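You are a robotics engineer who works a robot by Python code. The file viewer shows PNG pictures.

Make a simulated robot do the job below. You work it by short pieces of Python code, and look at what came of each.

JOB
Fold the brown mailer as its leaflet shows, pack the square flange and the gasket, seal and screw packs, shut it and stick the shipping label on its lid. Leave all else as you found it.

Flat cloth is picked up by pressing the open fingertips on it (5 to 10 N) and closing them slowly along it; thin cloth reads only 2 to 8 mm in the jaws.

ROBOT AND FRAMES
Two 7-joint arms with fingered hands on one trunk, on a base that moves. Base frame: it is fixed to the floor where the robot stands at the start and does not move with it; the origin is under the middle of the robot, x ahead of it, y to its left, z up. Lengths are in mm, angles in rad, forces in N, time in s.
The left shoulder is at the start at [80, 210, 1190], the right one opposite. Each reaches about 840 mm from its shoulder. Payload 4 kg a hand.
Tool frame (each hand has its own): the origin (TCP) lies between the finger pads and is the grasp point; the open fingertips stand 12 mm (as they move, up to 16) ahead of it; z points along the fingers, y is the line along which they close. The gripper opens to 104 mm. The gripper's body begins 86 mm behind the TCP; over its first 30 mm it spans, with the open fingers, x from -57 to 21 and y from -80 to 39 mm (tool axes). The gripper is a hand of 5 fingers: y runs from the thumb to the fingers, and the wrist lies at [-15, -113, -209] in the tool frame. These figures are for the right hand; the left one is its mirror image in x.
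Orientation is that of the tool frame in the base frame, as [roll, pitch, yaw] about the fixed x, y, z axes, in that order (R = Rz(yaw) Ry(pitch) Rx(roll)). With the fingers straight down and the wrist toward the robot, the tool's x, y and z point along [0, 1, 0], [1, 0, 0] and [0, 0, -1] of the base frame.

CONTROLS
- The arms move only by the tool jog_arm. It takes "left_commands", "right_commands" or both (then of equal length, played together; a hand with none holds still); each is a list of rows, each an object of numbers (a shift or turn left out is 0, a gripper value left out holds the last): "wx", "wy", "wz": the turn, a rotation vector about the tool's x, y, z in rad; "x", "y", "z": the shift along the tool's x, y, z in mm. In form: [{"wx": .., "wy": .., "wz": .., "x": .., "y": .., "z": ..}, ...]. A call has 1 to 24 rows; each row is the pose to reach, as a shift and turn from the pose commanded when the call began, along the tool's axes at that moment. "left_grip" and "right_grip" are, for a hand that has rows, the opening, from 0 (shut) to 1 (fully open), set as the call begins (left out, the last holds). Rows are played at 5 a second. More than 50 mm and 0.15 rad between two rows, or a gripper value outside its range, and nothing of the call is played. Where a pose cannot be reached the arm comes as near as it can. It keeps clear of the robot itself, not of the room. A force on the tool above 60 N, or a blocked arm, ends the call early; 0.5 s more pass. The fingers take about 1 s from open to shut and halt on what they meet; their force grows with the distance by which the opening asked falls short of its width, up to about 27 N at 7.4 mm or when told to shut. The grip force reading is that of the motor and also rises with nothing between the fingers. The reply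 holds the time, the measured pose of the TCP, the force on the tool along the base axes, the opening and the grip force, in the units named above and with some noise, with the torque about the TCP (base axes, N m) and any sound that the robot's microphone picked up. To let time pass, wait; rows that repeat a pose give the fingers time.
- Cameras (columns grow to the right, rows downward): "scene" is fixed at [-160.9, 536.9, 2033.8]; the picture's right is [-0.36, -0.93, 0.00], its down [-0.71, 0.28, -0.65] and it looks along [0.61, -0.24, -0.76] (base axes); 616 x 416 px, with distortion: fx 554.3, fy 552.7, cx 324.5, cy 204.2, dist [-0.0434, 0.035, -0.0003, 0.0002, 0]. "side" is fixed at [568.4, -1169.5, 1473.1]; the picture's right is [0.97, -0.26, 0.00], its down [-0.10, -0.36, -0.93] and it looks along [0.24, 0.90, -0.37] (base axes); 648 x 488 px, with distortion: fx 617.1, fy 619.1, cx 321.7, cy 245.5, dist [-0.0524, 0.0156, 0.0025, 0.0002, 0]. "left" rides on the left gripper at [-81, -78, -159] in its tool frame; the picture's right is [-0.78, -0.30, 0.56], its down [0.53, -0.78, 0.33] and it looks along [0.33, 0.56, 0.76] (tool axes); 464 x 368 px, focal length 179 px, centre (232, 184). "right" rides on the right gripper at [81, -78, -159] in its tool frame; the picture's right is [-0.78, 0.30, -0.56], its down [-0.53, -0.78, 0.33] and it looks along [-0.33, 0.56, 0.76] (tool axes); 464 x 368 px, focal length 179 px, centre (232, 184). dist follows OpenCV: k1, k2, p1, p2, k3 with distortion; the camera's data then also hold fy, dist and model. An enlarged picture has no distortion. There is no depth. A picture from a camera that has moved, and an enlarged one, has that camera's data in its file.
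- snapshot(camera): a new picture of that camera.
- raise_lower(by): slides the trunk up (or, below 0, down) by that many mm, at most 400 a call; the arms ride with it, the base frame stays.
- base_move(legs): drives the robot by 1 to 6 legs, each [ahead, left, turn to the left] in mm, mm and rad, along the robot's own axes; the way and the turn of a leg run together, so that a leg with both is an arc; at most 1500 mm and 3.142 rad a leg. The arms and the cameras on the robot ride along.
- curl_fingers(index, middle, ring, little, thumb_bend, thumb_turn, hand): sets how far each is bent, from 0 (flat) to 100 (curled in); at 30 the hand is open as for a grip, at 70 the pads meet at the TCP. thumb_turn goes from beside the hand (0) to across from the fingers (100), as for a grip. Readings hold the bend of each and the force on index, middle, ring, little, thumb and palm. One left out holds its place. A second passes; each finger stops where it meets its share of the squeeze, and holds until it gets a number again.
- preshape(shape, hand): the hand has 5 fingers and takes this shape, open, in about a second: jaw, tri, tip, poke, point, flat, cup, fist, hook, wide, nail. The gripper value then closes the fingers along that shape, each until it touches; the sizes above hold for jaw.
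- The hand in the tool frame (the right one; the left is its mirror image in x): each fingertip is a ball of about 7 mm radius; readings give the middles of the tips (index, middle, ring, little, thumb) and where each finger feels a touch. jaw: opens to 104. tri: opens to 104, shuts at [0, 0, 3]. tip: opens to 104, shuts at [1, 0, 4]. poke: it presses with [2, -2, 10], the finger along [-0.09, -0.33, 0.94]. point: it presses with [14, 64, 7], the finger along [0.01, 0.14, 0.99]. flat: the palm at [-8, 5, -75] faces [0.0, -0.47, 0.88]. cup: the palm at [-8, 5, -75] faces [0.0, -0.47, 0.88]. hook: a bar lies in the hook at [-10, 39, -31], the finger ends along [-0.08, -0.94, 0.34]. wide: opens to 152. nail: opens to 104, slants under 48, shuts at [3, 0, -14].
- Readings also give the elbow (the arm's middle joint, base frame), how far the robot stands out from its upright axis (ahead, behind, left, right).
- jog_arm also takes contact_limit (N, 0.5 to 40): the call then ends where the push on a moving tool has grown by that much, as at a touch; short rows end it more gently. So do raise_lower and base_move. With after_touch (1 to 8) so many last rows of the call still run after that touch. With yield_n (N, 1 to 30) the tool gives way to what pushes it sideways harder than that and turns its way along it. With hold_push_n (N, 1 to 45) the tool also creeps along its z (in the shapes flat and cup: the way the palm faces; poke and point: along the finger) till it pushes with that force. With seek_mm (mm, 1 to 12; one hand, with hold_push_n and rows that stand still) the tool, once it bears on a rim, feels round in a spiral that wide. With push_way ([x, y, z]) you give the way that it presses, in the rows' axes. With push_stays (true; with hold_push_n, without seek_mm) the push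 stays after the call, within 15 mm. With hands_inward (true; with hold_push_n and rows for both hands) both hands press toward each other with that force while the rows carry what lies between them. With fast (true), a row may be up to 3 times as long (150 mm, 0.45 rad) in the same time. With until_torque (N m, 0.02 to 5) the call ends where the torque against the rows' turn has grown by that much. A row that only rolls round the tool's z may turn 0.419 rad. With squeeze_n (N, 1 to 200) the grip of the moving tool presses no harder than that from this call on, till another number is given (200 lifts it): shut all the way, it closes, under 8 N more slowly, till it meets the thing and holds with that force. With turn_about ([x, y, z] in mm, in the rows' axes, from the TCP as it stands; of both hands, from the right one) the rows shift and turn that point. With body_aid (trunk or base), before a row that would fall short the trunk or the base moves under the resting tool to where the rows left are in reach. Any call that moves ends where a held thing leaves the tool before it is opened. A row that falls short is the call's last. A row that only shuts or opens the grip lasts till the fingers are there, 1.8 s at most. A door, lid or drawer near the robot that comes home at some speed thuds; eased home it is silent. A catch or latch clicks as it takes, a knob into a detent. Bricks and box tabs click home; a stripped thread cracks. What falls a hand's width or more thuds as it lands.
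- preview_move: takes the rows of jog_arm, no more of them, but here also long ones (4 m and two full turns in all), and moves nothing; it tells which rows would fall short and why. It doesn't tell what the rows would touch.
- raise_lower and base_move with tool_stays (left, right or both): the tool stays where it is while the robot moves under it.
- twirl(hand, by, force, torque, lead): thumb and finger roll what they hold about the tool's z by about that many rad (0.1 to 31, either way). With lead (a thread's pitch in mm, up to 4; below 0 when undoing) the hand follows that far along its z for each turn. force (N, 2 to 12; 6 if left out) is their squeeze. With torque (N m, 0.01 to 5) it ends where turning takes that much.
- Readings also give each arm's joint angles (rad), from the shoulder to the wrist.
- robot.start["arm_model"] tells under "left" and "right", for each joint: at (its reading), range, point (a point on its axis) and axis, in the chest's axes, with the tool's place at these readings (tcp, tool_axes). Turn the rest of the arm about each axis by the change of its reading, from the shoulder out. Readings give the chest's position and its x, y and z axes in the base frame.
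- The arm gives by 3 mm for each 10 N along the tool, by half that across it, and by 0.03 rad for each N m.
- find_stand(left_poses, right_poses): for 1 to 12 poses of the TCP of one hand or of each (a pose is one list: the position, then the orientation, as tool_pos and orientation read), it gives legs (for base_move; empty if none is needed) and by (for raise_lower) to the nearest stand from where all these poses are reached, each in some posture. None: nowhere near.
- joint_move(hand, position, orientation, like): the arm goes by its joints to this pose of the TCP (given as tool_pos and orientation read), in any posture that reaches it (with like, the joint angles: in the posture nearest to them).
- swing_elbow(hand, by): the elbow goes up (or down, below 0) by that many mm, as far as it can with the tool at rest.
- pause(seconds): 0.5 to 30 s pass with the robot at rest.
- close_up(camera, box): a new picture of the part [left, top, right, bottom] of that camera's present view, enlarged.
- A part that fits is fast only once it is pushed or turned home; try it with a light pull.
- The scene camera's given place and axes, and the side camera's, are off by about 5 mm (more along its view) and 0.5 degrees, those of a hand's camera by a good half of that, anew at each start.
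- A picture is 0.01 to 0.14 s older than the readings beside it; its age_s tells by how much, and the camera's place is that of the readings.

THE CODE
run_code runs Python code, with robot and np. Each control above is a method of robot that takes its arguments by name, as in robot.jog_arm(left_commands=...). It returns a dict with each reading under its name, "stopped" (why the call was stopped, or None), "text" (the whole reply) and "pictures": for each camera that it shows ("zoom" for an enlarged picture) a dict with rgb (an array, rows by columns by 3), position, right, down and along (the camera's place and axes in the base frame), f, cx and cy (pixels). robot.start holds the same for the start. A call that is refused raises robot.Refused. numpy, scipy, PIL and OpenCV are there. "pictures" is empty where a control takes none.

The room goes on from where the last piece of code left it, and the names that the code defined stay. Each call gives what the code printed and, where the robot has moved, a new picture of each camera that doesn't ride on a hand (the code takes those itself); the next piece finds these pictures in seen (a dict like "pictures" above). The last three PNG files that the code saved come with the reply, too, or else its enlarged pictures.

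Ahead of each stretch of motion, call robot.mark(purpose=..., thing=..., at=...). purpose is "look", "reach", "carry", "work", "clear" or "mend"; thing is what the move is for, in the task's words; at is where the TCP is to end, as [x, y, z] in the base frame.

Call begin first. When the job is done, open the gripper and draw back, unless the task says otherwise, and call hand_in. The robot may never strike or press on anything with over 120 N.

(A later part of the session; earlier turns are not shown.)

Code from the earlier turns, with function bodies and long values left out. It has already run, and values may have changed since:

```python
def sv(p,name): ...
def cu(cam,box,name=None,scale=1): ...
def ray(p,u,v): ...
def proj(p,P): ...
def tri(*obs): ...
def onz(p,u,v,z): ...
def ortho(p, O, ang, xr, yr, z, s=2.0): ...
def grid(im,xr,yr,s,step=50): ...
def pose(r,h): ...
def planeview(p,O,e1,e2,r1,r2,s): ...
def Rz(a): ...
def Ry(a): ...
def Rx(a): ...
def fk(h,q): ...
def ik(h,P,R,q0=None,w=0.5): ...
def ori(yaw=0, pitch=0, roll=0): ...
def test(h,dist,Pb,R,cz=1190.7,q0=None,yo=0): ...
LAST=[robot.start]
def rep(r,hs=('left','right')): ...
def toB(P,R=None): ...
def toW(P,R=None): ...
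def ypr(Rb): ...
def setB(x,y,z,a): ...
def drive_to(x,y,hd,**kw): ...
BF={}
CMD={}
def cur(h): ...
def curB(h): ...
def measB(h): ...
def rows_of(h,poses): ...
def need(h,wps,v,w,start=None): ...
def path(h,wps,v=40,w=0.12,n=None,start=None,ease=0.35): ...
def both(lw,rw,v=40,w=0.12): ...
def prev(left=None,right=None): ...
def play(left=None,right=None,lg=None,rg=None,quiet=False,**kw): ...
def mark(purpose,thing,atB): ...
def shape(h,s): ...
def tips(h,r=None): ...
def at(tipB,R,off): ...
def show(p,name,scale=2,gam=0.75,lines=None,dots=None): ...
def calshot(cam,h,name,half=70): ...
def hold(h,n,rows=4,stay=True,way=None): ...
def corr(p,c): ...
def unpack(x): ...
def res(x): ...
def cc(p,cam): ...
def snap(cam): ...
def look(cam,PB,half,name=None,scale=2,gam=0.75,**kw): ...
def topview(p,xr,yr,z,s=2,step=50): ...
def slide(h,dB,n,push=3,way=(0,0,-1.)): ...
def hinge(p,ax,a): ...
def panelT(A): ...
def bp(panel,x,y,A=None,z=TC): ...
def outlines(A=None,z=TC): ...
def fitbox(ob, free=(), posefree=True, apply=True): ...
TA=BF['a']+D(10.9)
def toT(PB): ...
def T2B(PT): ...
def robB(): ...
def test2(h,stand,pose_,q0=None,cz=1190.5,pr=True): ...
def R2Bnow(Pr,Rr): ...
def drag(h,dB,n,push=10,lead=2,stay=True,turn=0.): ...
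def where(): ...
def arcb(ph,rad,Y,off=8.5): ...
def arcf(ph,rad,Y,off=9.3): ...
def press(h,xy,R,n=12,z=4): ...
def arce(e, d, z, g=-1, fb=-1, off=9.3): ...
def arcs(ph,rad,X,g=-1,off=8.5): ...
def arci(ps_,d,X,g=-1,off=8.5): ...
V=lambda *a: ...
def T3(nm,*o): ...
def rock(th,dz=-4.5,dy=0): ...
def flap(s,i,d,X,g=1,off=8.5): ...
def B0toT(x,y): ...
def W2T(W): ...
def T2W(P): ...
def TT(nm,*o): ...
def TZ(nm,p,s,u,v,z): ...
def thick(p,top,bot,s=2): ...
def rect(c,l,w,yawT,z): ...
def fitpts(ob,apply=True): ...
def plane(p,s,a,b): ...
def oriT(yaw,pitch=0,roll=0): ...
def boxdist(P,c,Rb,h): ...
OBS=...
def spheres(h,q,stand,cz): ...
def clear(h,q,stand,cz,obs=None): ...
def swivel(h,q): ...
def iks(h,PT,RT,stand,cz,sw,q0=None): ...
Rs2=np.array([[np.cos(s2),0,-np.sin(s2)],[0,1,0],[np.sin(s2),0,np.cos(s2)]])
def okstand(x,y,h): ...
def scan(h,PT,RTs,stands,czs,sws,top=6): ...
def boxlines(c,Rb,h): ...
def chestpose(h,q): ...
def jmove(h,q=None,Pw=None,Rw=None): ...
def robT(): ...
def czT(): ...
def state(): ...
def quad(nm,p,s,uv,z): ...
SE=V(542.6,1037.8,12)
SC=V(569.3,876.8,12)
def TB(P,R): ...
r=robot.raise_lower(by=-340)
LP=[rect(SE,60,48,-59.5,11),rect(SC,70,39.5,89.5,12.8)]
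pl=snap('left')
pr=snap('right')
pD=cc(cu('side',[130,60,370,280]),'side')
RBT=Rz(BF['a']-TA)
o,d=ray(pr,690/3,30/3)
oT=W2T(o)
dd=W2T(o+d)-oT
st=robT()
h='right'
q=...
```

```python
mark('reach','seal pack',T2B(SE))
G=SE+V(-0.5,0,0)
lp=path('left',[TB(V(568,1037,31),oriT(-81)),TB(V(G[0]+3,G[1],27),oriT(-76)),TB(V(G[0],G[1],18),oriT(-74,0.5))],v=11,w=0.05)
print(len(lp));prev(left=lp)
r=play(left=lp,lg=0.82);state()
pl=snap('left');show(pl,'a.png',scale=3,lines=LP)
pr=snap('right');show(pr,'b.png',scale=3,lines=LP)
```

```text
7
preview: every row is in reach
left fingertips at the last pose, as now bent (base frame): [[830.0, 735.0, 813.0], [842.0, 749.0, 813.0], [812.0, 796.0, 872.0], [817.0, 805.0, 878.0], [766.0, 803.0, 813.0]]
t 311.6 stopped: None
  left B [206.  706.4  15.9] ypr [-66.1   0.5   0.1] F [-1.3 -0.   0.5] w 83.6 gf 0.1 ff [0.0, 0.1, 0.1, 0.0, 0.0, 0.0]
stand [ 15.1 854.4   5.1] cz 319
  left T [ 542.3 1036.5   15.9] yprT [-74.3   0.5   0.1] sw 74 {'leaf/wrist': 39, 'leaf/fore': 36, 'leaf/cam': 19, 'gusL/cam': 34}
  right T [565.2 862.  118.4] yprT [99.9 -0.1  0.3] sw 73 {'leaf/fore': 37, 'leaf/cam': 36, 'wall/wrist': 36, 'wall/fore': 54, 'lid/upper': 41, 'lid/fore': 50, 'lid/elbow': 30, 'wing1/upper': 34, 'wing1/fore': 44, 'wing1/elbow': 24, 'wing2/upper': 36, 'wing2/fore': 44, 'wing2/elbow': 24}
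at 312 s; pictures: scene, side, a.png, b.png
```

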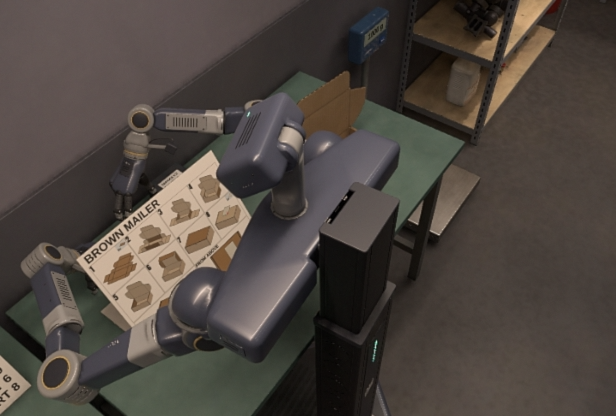

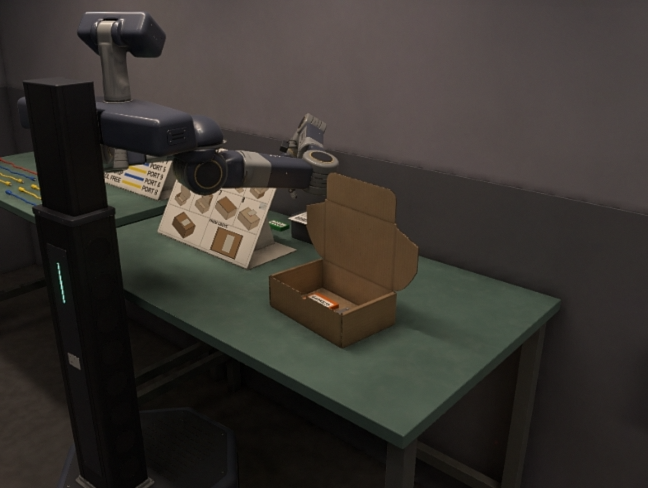

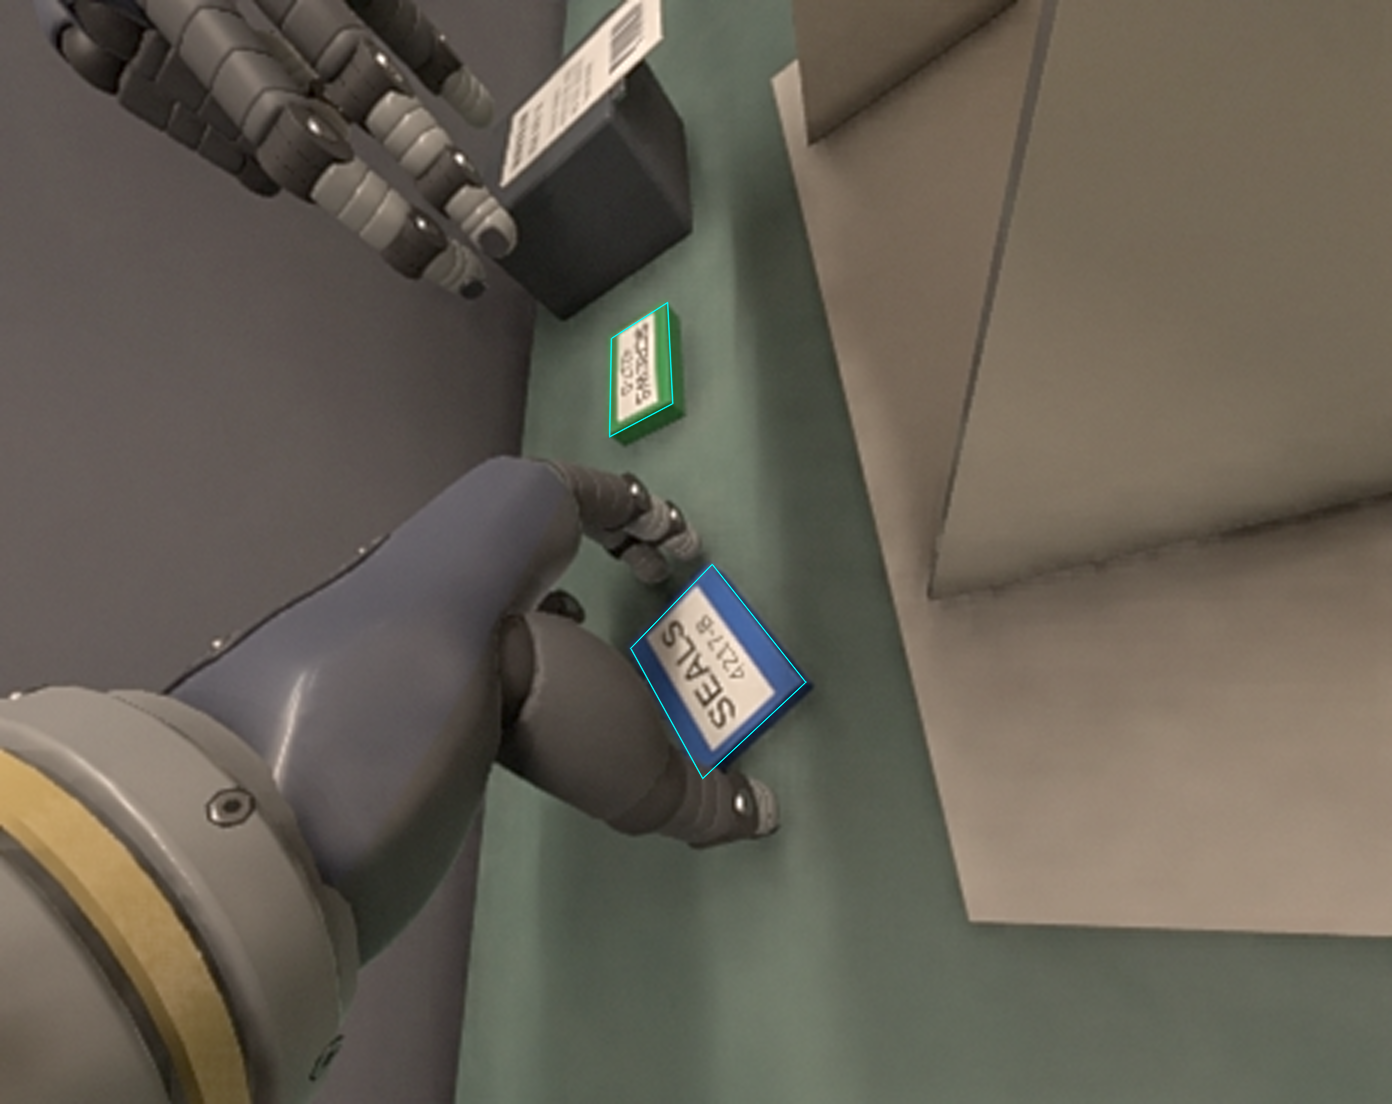

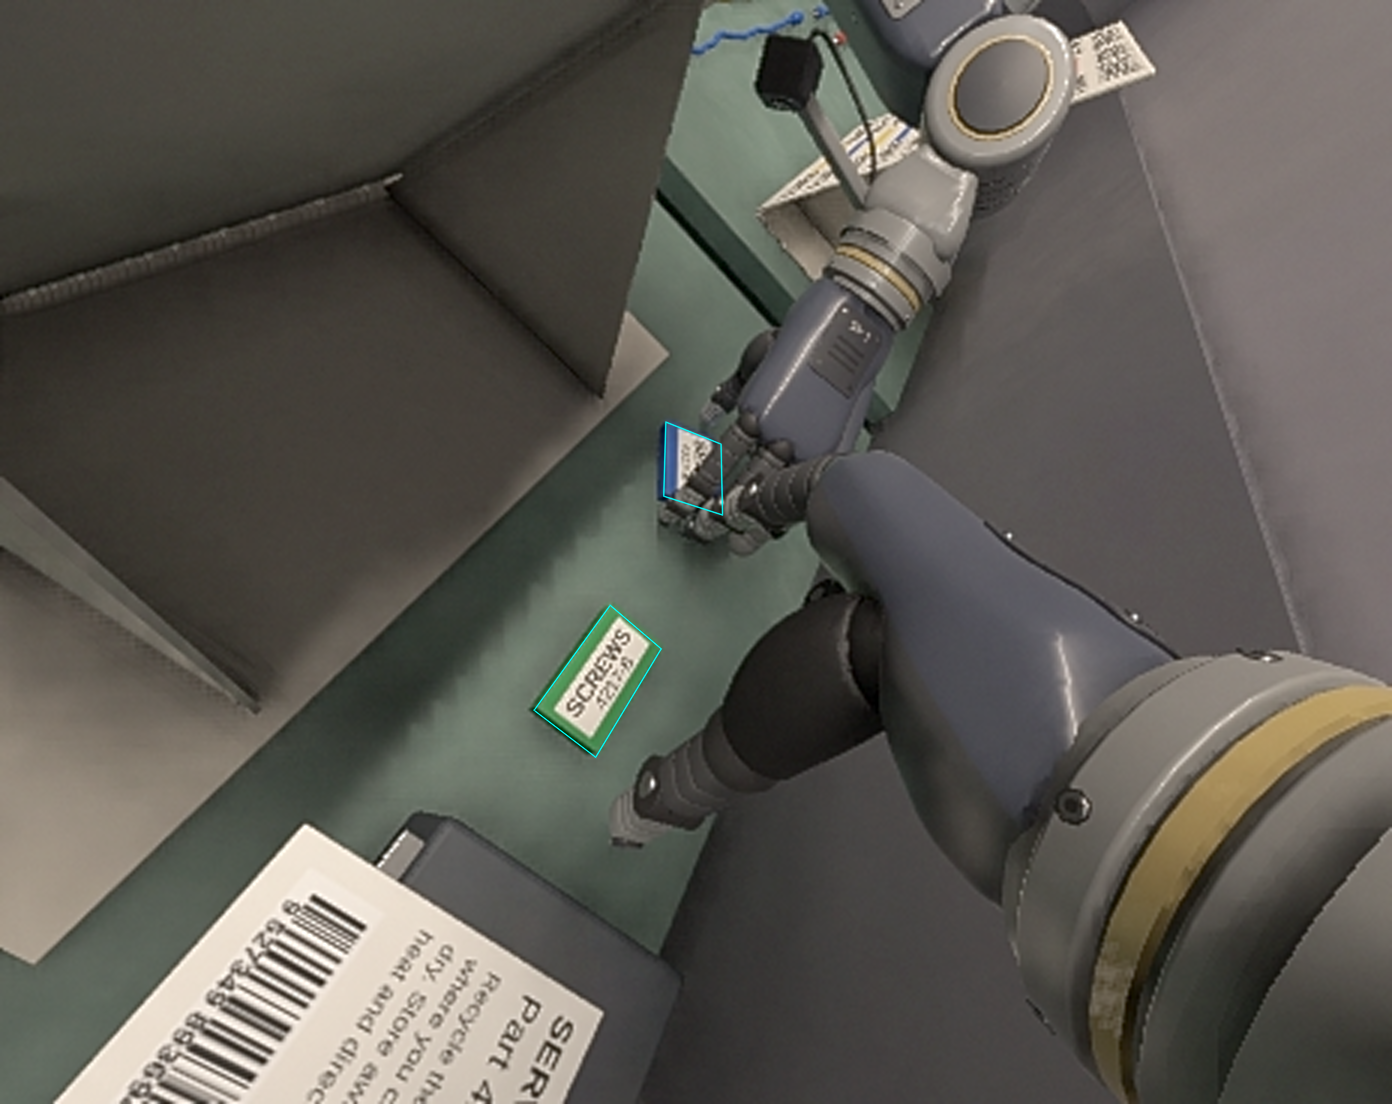

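```python
r=play(left=path('left',[TB(V(G[0]+1.5,G[1],8),oriT(-72,0.5))],v=3,ease=0),contact_limit=2)
P,R=curB('left')
r=play(left=[(P+V(0,0,-0.7),R)]*6,lg=0.0,squeeze_n=9);state()
print(tips('left')[[0,1,4]])
pl=snap('left');show(pl,'a.png',scale=3,lines=LP)
```

```text
off left 3.4 0.019
t 312.9 stopped: stopped in row 4 (left hand): the force on the tool changed by as much as was asked; the commanded pose now lies on the row's line, as far along as the tool got
  left B [206.  706.3  10.8] ypr [-64.7   0.8   0.5] F [0.7 0.5 0.4] w 84.0 gf 0.1 ff [0.0, 0.0, 0.1, 0.1, 0.0, 0.0]
t 314.8 stopped: None
  left B [206.  709.3  12.4] ypr [-64.8   0.5   0.3] F [0.1 0.  2.1] w 56.8 gf 8.8 ff [3.4, 3.3, 0.0, 0.1, 9.1, 0.1]
stand [ 15.1 854.4   5.1] cz 319
  left T [ 542.8 1039.3   12.4] yprT [-73.    0.5   0.3] sw 73 {'leaf/wrist': 38, 'leaf/fore': 35, 'leaf/cam': 20, 'gusL/cam': 31}
  right T [564.8 862.2 118.5] yprT [99.9 -0.   0.2] sw 73 {'leaf/fore': 37, 'leaf/cam': 36, 'wall/wrist': 36, 'wall/fore': 54, 'lid/upper': 41, 'lid/fore': 50, 'lid/elbow': 30, 'wing1/upper': 34, 'wing1/fore': 44, 'wing1/elbow': 24, 'wing2/upper': 36, 'wing2/fore': 44, 'wing2/elbow': 24}
[[214.33 673.07   8.46]
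 [227.87 683.98   8.53]
 [190.15 743.71   8.88]]
at 315 s; pictures: scene, side, a.png
```

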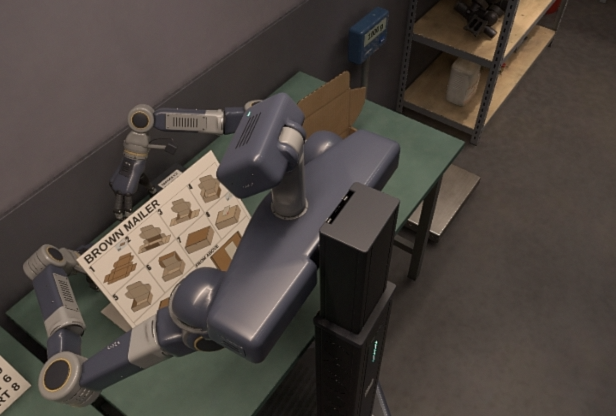

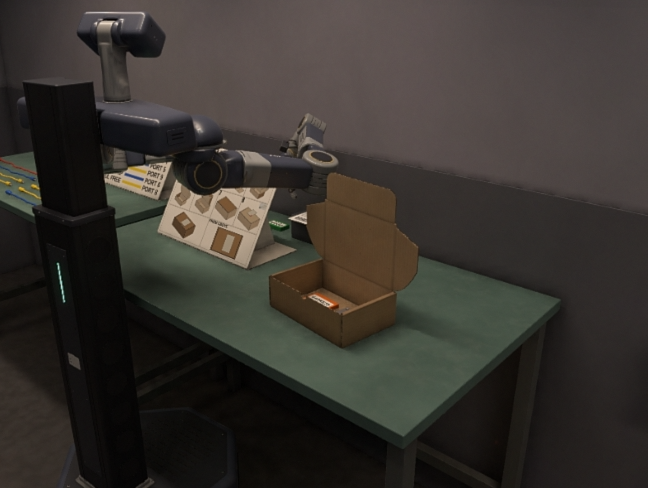

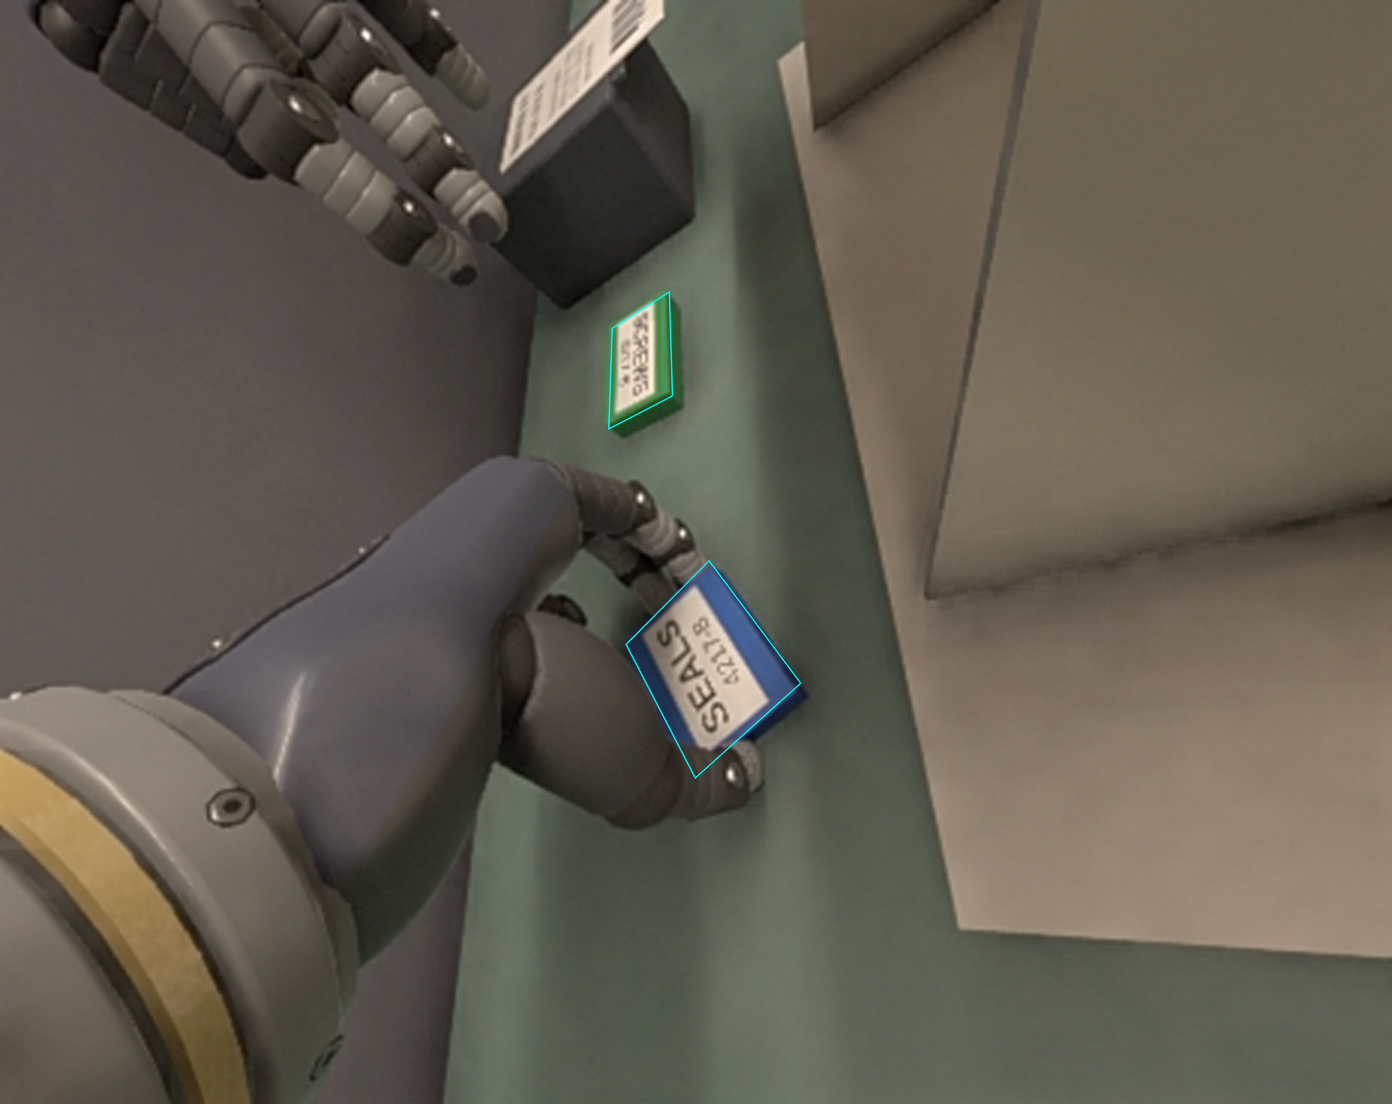

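```python
q,e=iks('left',V(588,1072,55),oriT(-82),robT(),czT(),73,q0=np.array(LAST[0]['left_joint angles']));print(e,clear('left',q,robT(),czT()))
mark('carry','seal pack',T2B([588,1072,55]))
P,R=curB('left');PT=toT(P)
lp=path('left',[TB(PT+V(2,0,8),oriT(-74,0.5)),TB(V(565,1048,30),oriT(-80,0.5)),TB(V(588,1072,55),oriT(-82,0.5))],v=12,w=0.05)
r=play(left=lp)
mark('reach','screw pack',T2B(SC))
r=robot.swing_elbow(hand='right',by=68);LAST[0]=r;CMD['right']=None;rep(r);state()
pl=snap('left');show(pl,'a.png',scale=3,lines=LP)
```

```text
3.0414186454229547e-13 {'leaf/fore': 61, 'leaf/cam': 54, 'wall/wrist': 45, 'wall/hand': 39, 'wall/fore': 63, 'wall/l7': 55, 'sign/fore': 56}
t 317.0 stopped: None
  left B [246.3 748.8  56.2] ypr [-73.3   0.7  -0.3] F [-0.9 -0.7  0.5] w 55.7 gf 9.4 ff [4.1, 4.3, 0.1, 0.0, 8.3, 0.0]
t 318.2 stopped: None
  left B [247.6 748.9  54.5] ypr [-73.3   0.7  -0.3] F [ 0.8 -0.5 -0.4] w 55.7 gf 8.8 ff [4.1, 4.4, 0.1, 0.0, 8.3, 0.1]
  right B [253.8 537.1 118.5] ypr [108.1  -0.    0.2] F [-0.6 -1.  -0.2] w 102.0 gf 0.0 ff [0.0, 0.1, 0.0, 0.0, 0.0, 0.1]
stand [ 15.1 854.4   5.1] cz 330
  left T [ 589.7 1072.6   54.5] yprT [-81.5   0.7  -0.3] sw 71 {'leaf/cam': 50, 'wall/wrist': 50, 'wall/hand': 41, 'sign/fore': 54}
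  right T [565.5 862.1 118.5] yprT [99.9 -0.   0.2] sw 96 {'leaf/cam': 36, 'wall/wrist': 36, 'wall/fore': 54, 'lid/upper': 45, 'lid/elbow': 35}
at 318 s; pictures: scene, side, a.png
```

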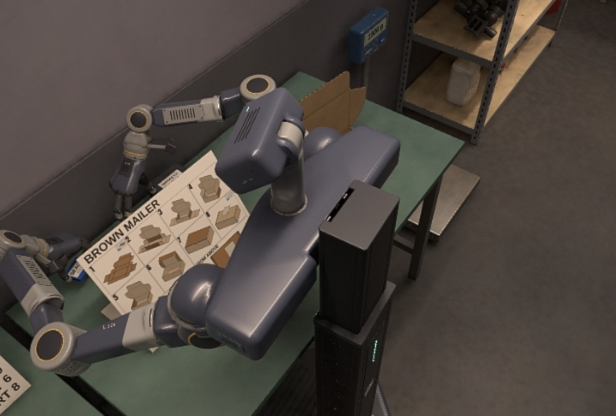

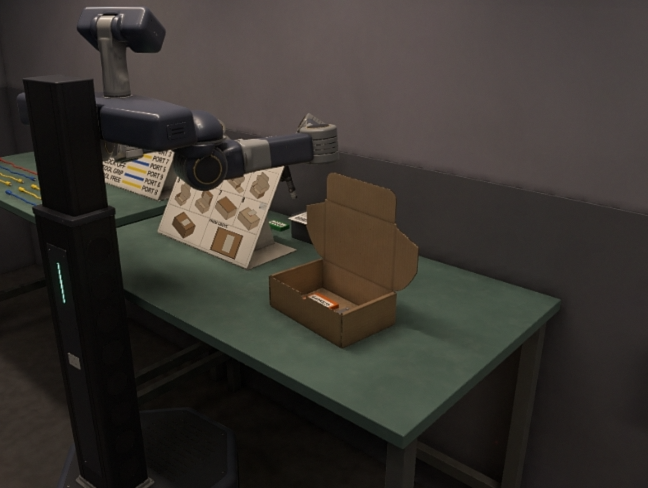

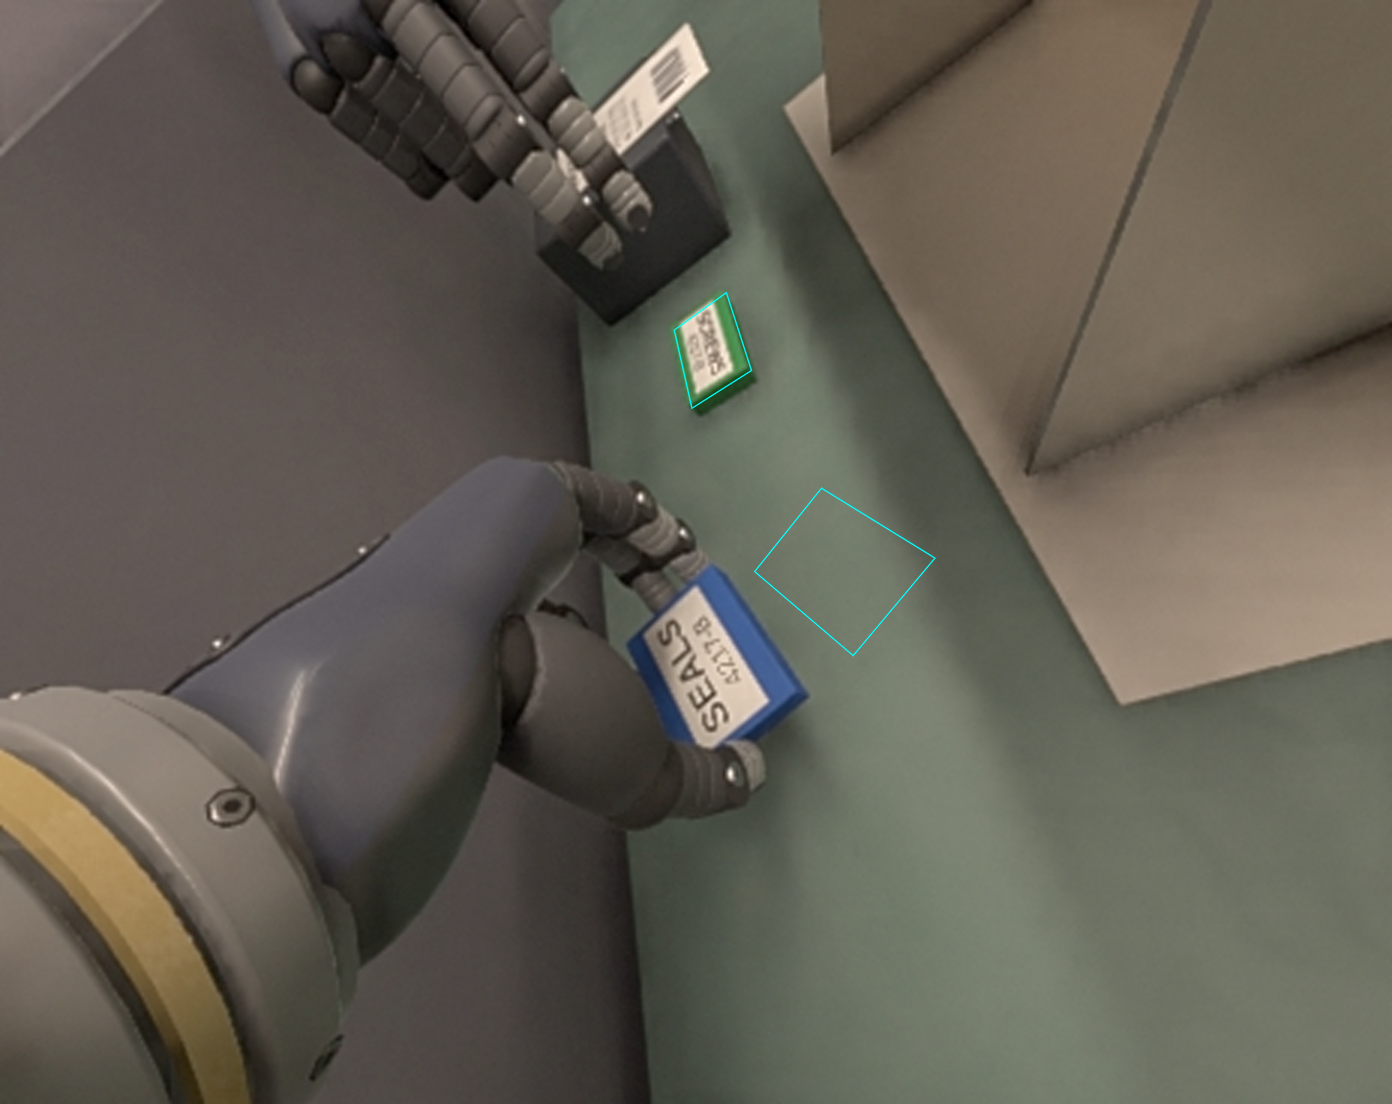

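```python
G=SC+V(2,0,0)
for z in (60,30,12):
    q,e=iks('right',np.r_[G[:2],z],oriT(99),robT(),czT(),96,q0=np.array(LAST[0]['right_joint angles']));print(z,round(e,1),{k:v for k,v in clear('right',q,robT(),czT()).items() if v<45})
rp=path('right',[TB(V(G[0]-1,G[1]-1,90),oriT(100)),TB(V(G[0],G[1],58),oriT(99.5))],v=16,w=0.05)
prev(right=rp)
r=play(right=rp,rg=0.87);state()
pr=snap('right');show(pr,'b.png',scale=3,lines=LP)
```

```text
60 0.0 {'leaf/fore': 32, 'disp/hand': 39, 'wall/wrist': 29, 'lid/elbow': 43}
30 0.0 {'leaf/fore': 24, 'disp/hand': 29, 'wall/wrist': 29}
12 0.0 {'leaf/fore': 22, 'disp/hand': 29, 'wall/wrist': 29, 'wing1/elbow': 43}
preview: every row is in reach
right fingertips at the last pose, as now bent (base frame): [[866.0, 691.0, 855.0], [879.0, 703.0, 854.0], [937.0, 665.0, 913.0], [945.0, 673.0, 919.0], [953.0, 611.0, 856.0]]
t 319.6 stopped: None
  right B [256.5 552.4  59.2] ypr [107.6   0.1   0.2] F [ 0.2  0.1 -0.4] w 89.8 gf 0.0 ff [0.0, 0.0, 0.0, 0.1, 0.0, 0.0]
stand [ 15.2 854.3   5.1] cz 324
  left T [ 589.2 1072.4   54.5] yprT [-81.5   0.6  -0.3] sw 71 {'leaf/cam': 50, 'wall/wrist': 50, 'wall/hand': 41, 'sign/fore': 54}
  right T [570.4 876.9  59.2] yprT [99.4  0.1  0.2] sw 96 {'leaf/fore': 32, 'leaf/cam': 52, 'disp/hand': 41, 'wall/wrist': 31, 'wall/fore': 49, 'wall/l7': 53, 'lid/upper': 51, 'lid/elbow': 41}
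at 320 s; pictures: scene, side, b.png
```

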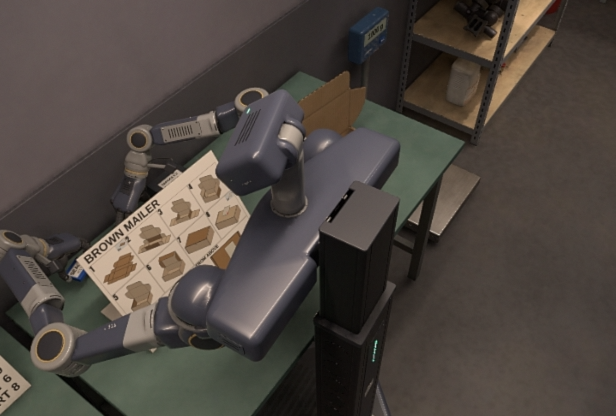

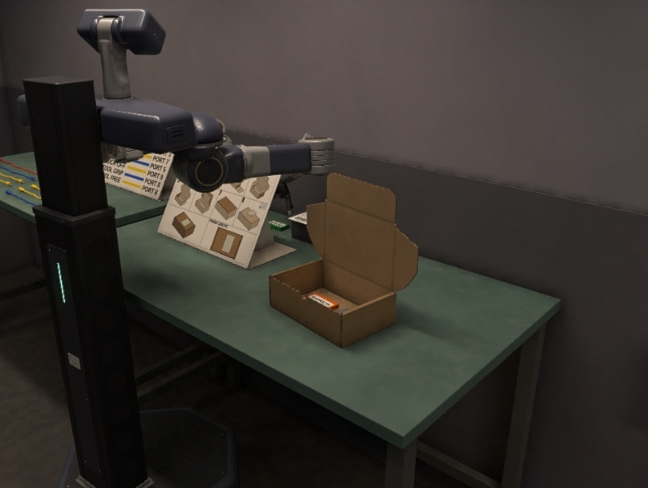

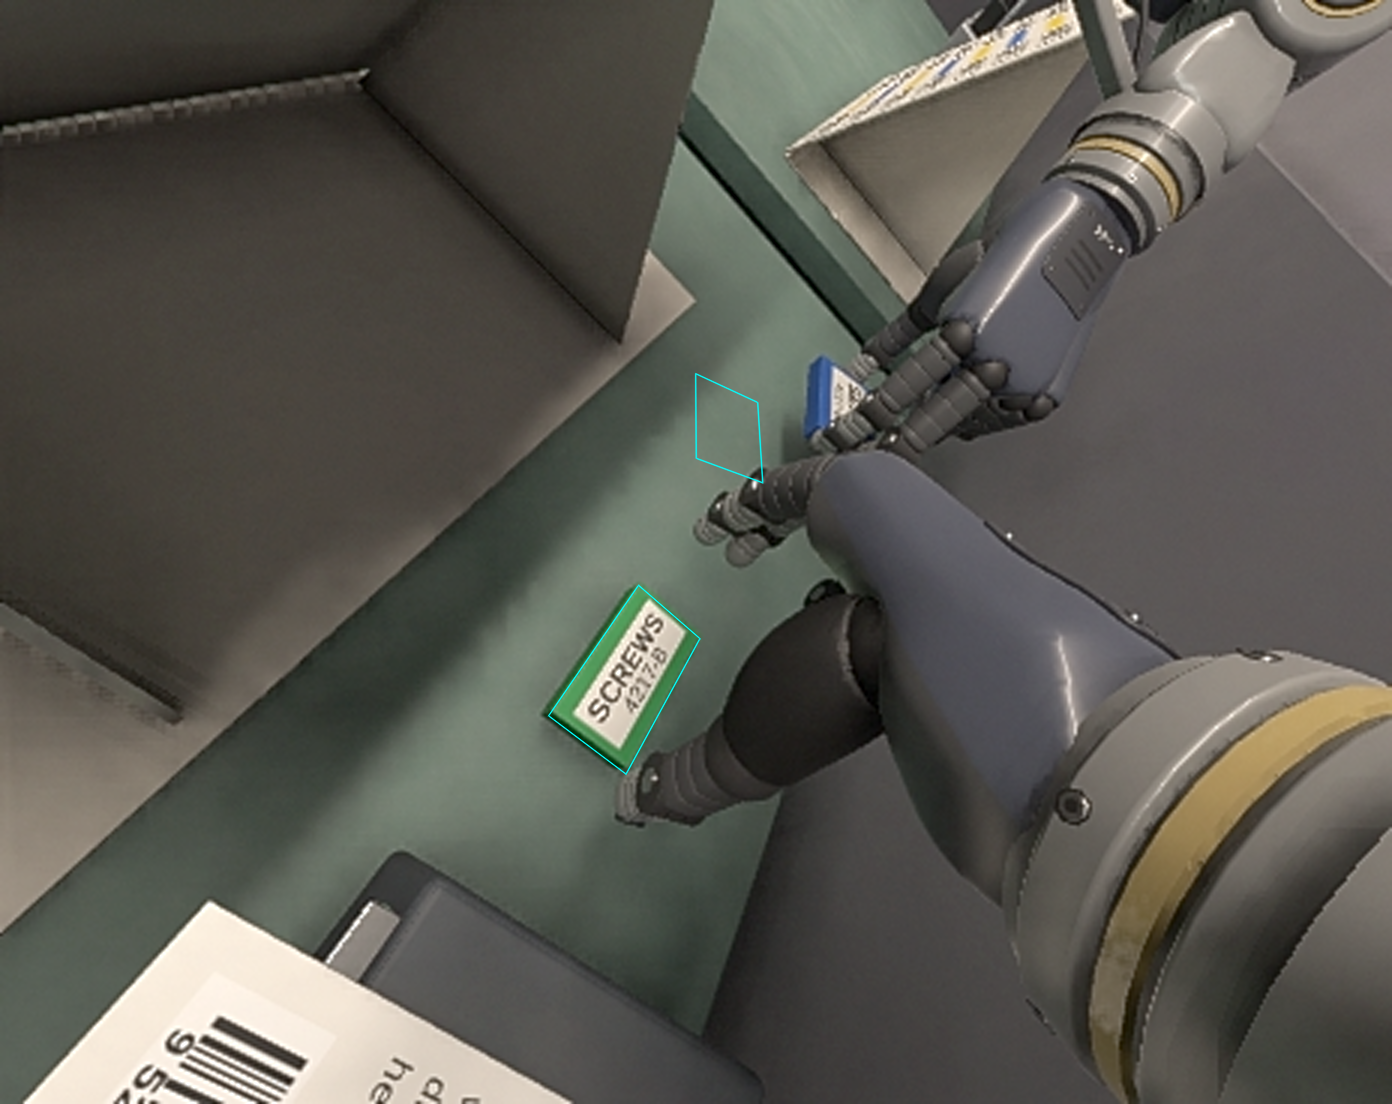

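```python
r=play(right=path('right',[TB(V(G[0],G[1],18),oriT(99.5,0.8))],v=14))
pr=snap('right');show(pr,'b.png',scale=3,lines=LP)
print(tips('right')[[0,1,4]]);state()
```

```text
t 320.9 stopped: None
  right B [256.5 552.5  16.7] ypr [107.8   0.6   0.1] F [-0.9  0.5 -0.2] w 89.8 gf 0.0 ff [0.0, 0.0, 0.0, 0.0, 0.0, 0.0]
[[231.62 600.45  13.58]
 [249.28 605.3   13.84]
 [272.1  502.76  12.45]]
stand [ 15.1 854.4   5.1] cz 324
  left T [ 589.2 1072.5   54.2] yprT [-81.5   0.6  -0.3] sw 71 {'leaf/cam': 50, 'wall/wrist': 50, 'wall/hand': 41, 'sign/fore': 54}
  right T [570.4 877.   16.7] yprT [99.6  0.6  0.1] sw 94 {'leaf/fore': 23, 'disp/hand': 30, 'wall/wrist': 32, 'wall/fore': 50, 'wall/l7': 54, 'lid/upper': 52, 'lid/elbow': 42, 'gusR/cam': 46, 'wing1/upper': 46, 'wing1/elbow': 37, 'wing2/upper': 50, 'wing2/elbow': 39}
at 321 s; pictures: scene, side, b.png
```

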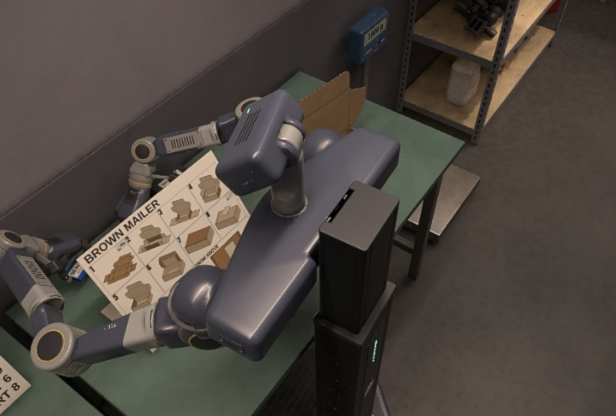

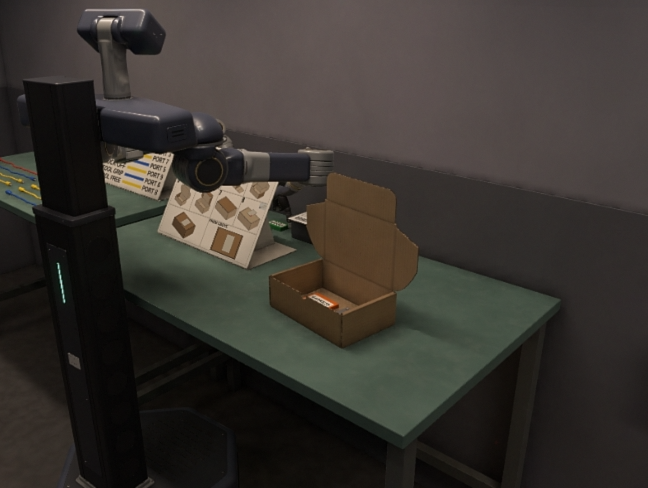

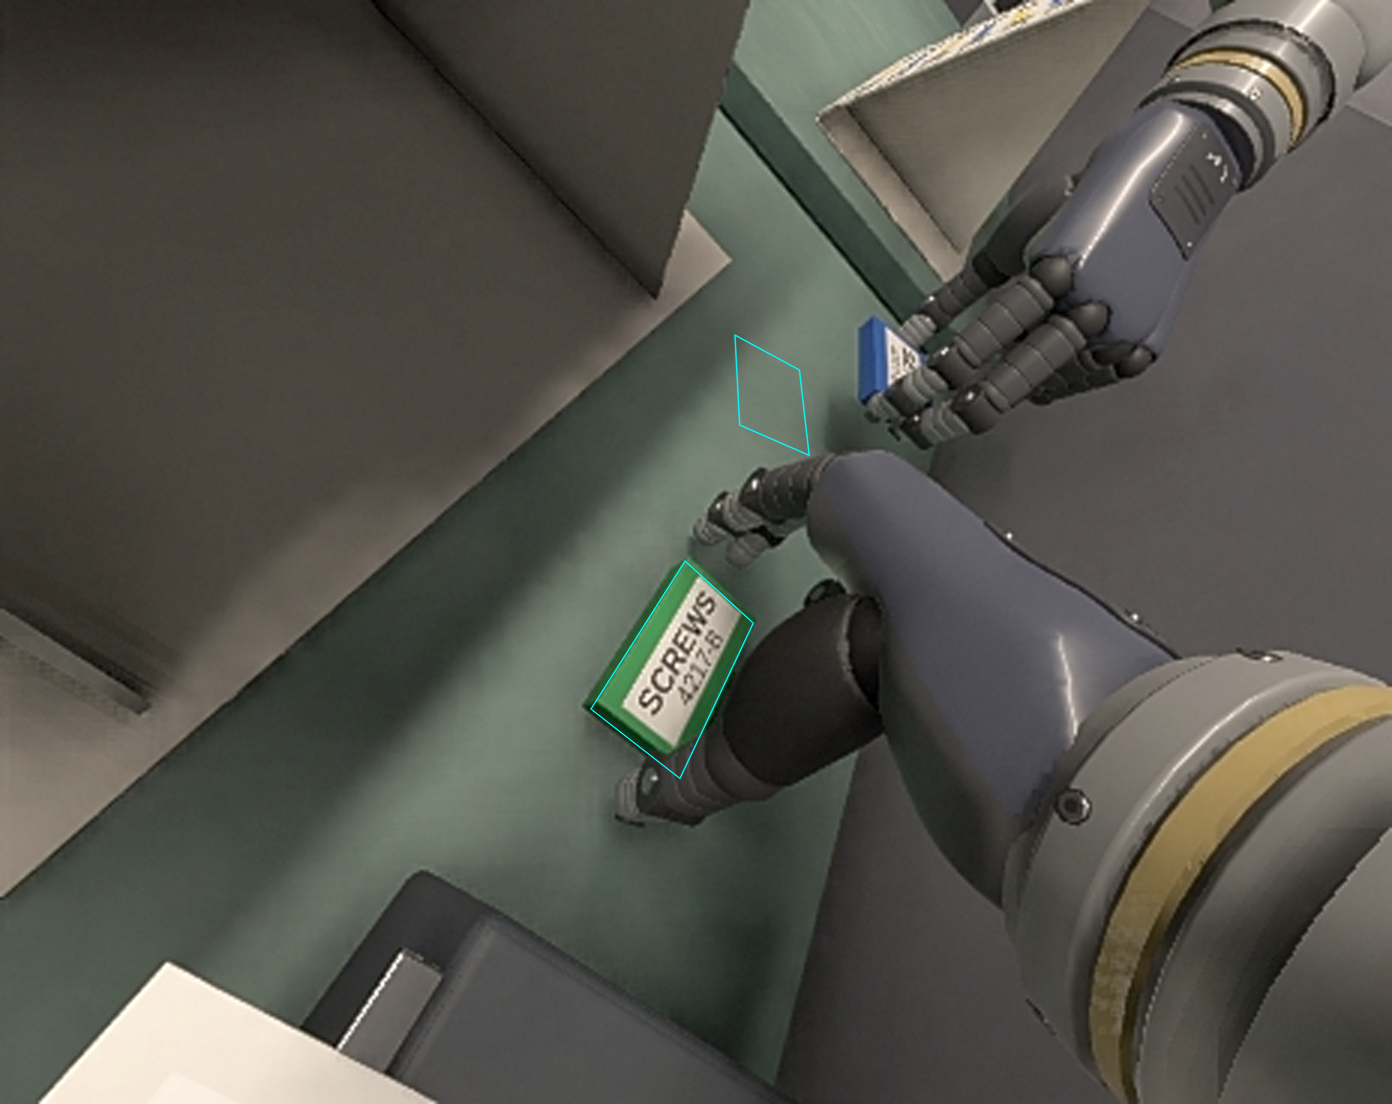

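```python
r=play(right=path('right',[TB(V(G[0]-0.5,G[1],8),oriT(99,0.2))],v=3,ease=0),contact_limit=2)
P,R=curB('right')
r=play(right=[(P+V(0,0,-0.3),R)]*6,rg=0.0,squeeze_n=11)
print(tips('right')[[0,1,4]])
if r['right_grip_width']>55 and r['right_grip_force']>6:
    mark('carry','screw pack',P+V(0,0,25))
    r=play(right=path('right',[(P+V(0,0,25),R)],v=7))
state();rep(LAST[0])
pr=snap('right');show(pr,'b.png',scale=3,lines=LP)
pl=snap('left');show(pl,'a.png',scale=3,lines=LP)
```

```text
off right 4.3 0.003
t 322.3 stopped: stopped in row 4 (right hand): the force on the tool changed by as much as was asked; the commanded pose now lies on the row's line, as far along as the tool got
  right B [256.1 554.6  11.6] ypr [107.2   0.3  -0.1] F [-0.   0.2 -0.3] w 89.7 gf 0.0 ff [0.1, 0.3, 0.0, 0.0, 0.0, 0.1]
t 324.6 stopped: None
  right B [256.5 553.5   9.9] ypr [107.2   0.2  -0.1] F [-0.3  0.1  0.7] w 65.6 gf 11.1 ff [5.6, 5.8, 0.0, 0.1, 10.6, 0.0]
[[236.54 587.97   5.72]
 [254.61 591.47   6.35]
 [269.51 512.65   6.55]]
t 326.1 stopped: None
  right B [256.7 552.1  38.4] ypr [107.2   0.3  -0.1] F [-0.5 -0.3 -0.4] w 65.6 gf 11.3 ff [5.5, 5.3, 0.0, 0.0, 10.7, 0.0]
stand [ 15.1 854.4   5.1] cz 325
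  left T [ 589.3 1072.5   54.2] yprT [-81.5   0.6  -0.3] sw 71 {'leaf/cam': 50, 'wall/wrist': 50, 'wall/hand': 41, 'sign/fore': 54}
  right T [570.6 876.5  38.4] yprT [99.   0.3 -0.1] sw 95 {'leaf/fore': 26, 'disp/hand': 31, 'wall/wrist': 33, 'wall/fore': 51, 'wall/l7': 54, 'lid/upper': 49, 'lid/elbow': 40, 'gusR/cam': 49, 'wing1/elbow': 48, 'wing2/elbow': 47}
t 326.1 stopped: None
  left B [247.3 748.7  54.2] ypr [-73.3   0.6  -0.3] F [ 0.2  0.4 -0.7] w 55.7 gf 8.7 ff [4.1, 4.3, 0.1, 0.1, 8.3, 0.0]
  right B [256.7 552.1  38.4] ypr [107.2   0.3  -0.1] F [-0.5 -0.3 -0.4] w 65.6 gf 11.3 ff [5.5, 5.3, 0.0, 0.0, 10.7, 0.0]
at 326 s; pictures: scene, side, b.png, a.png
```

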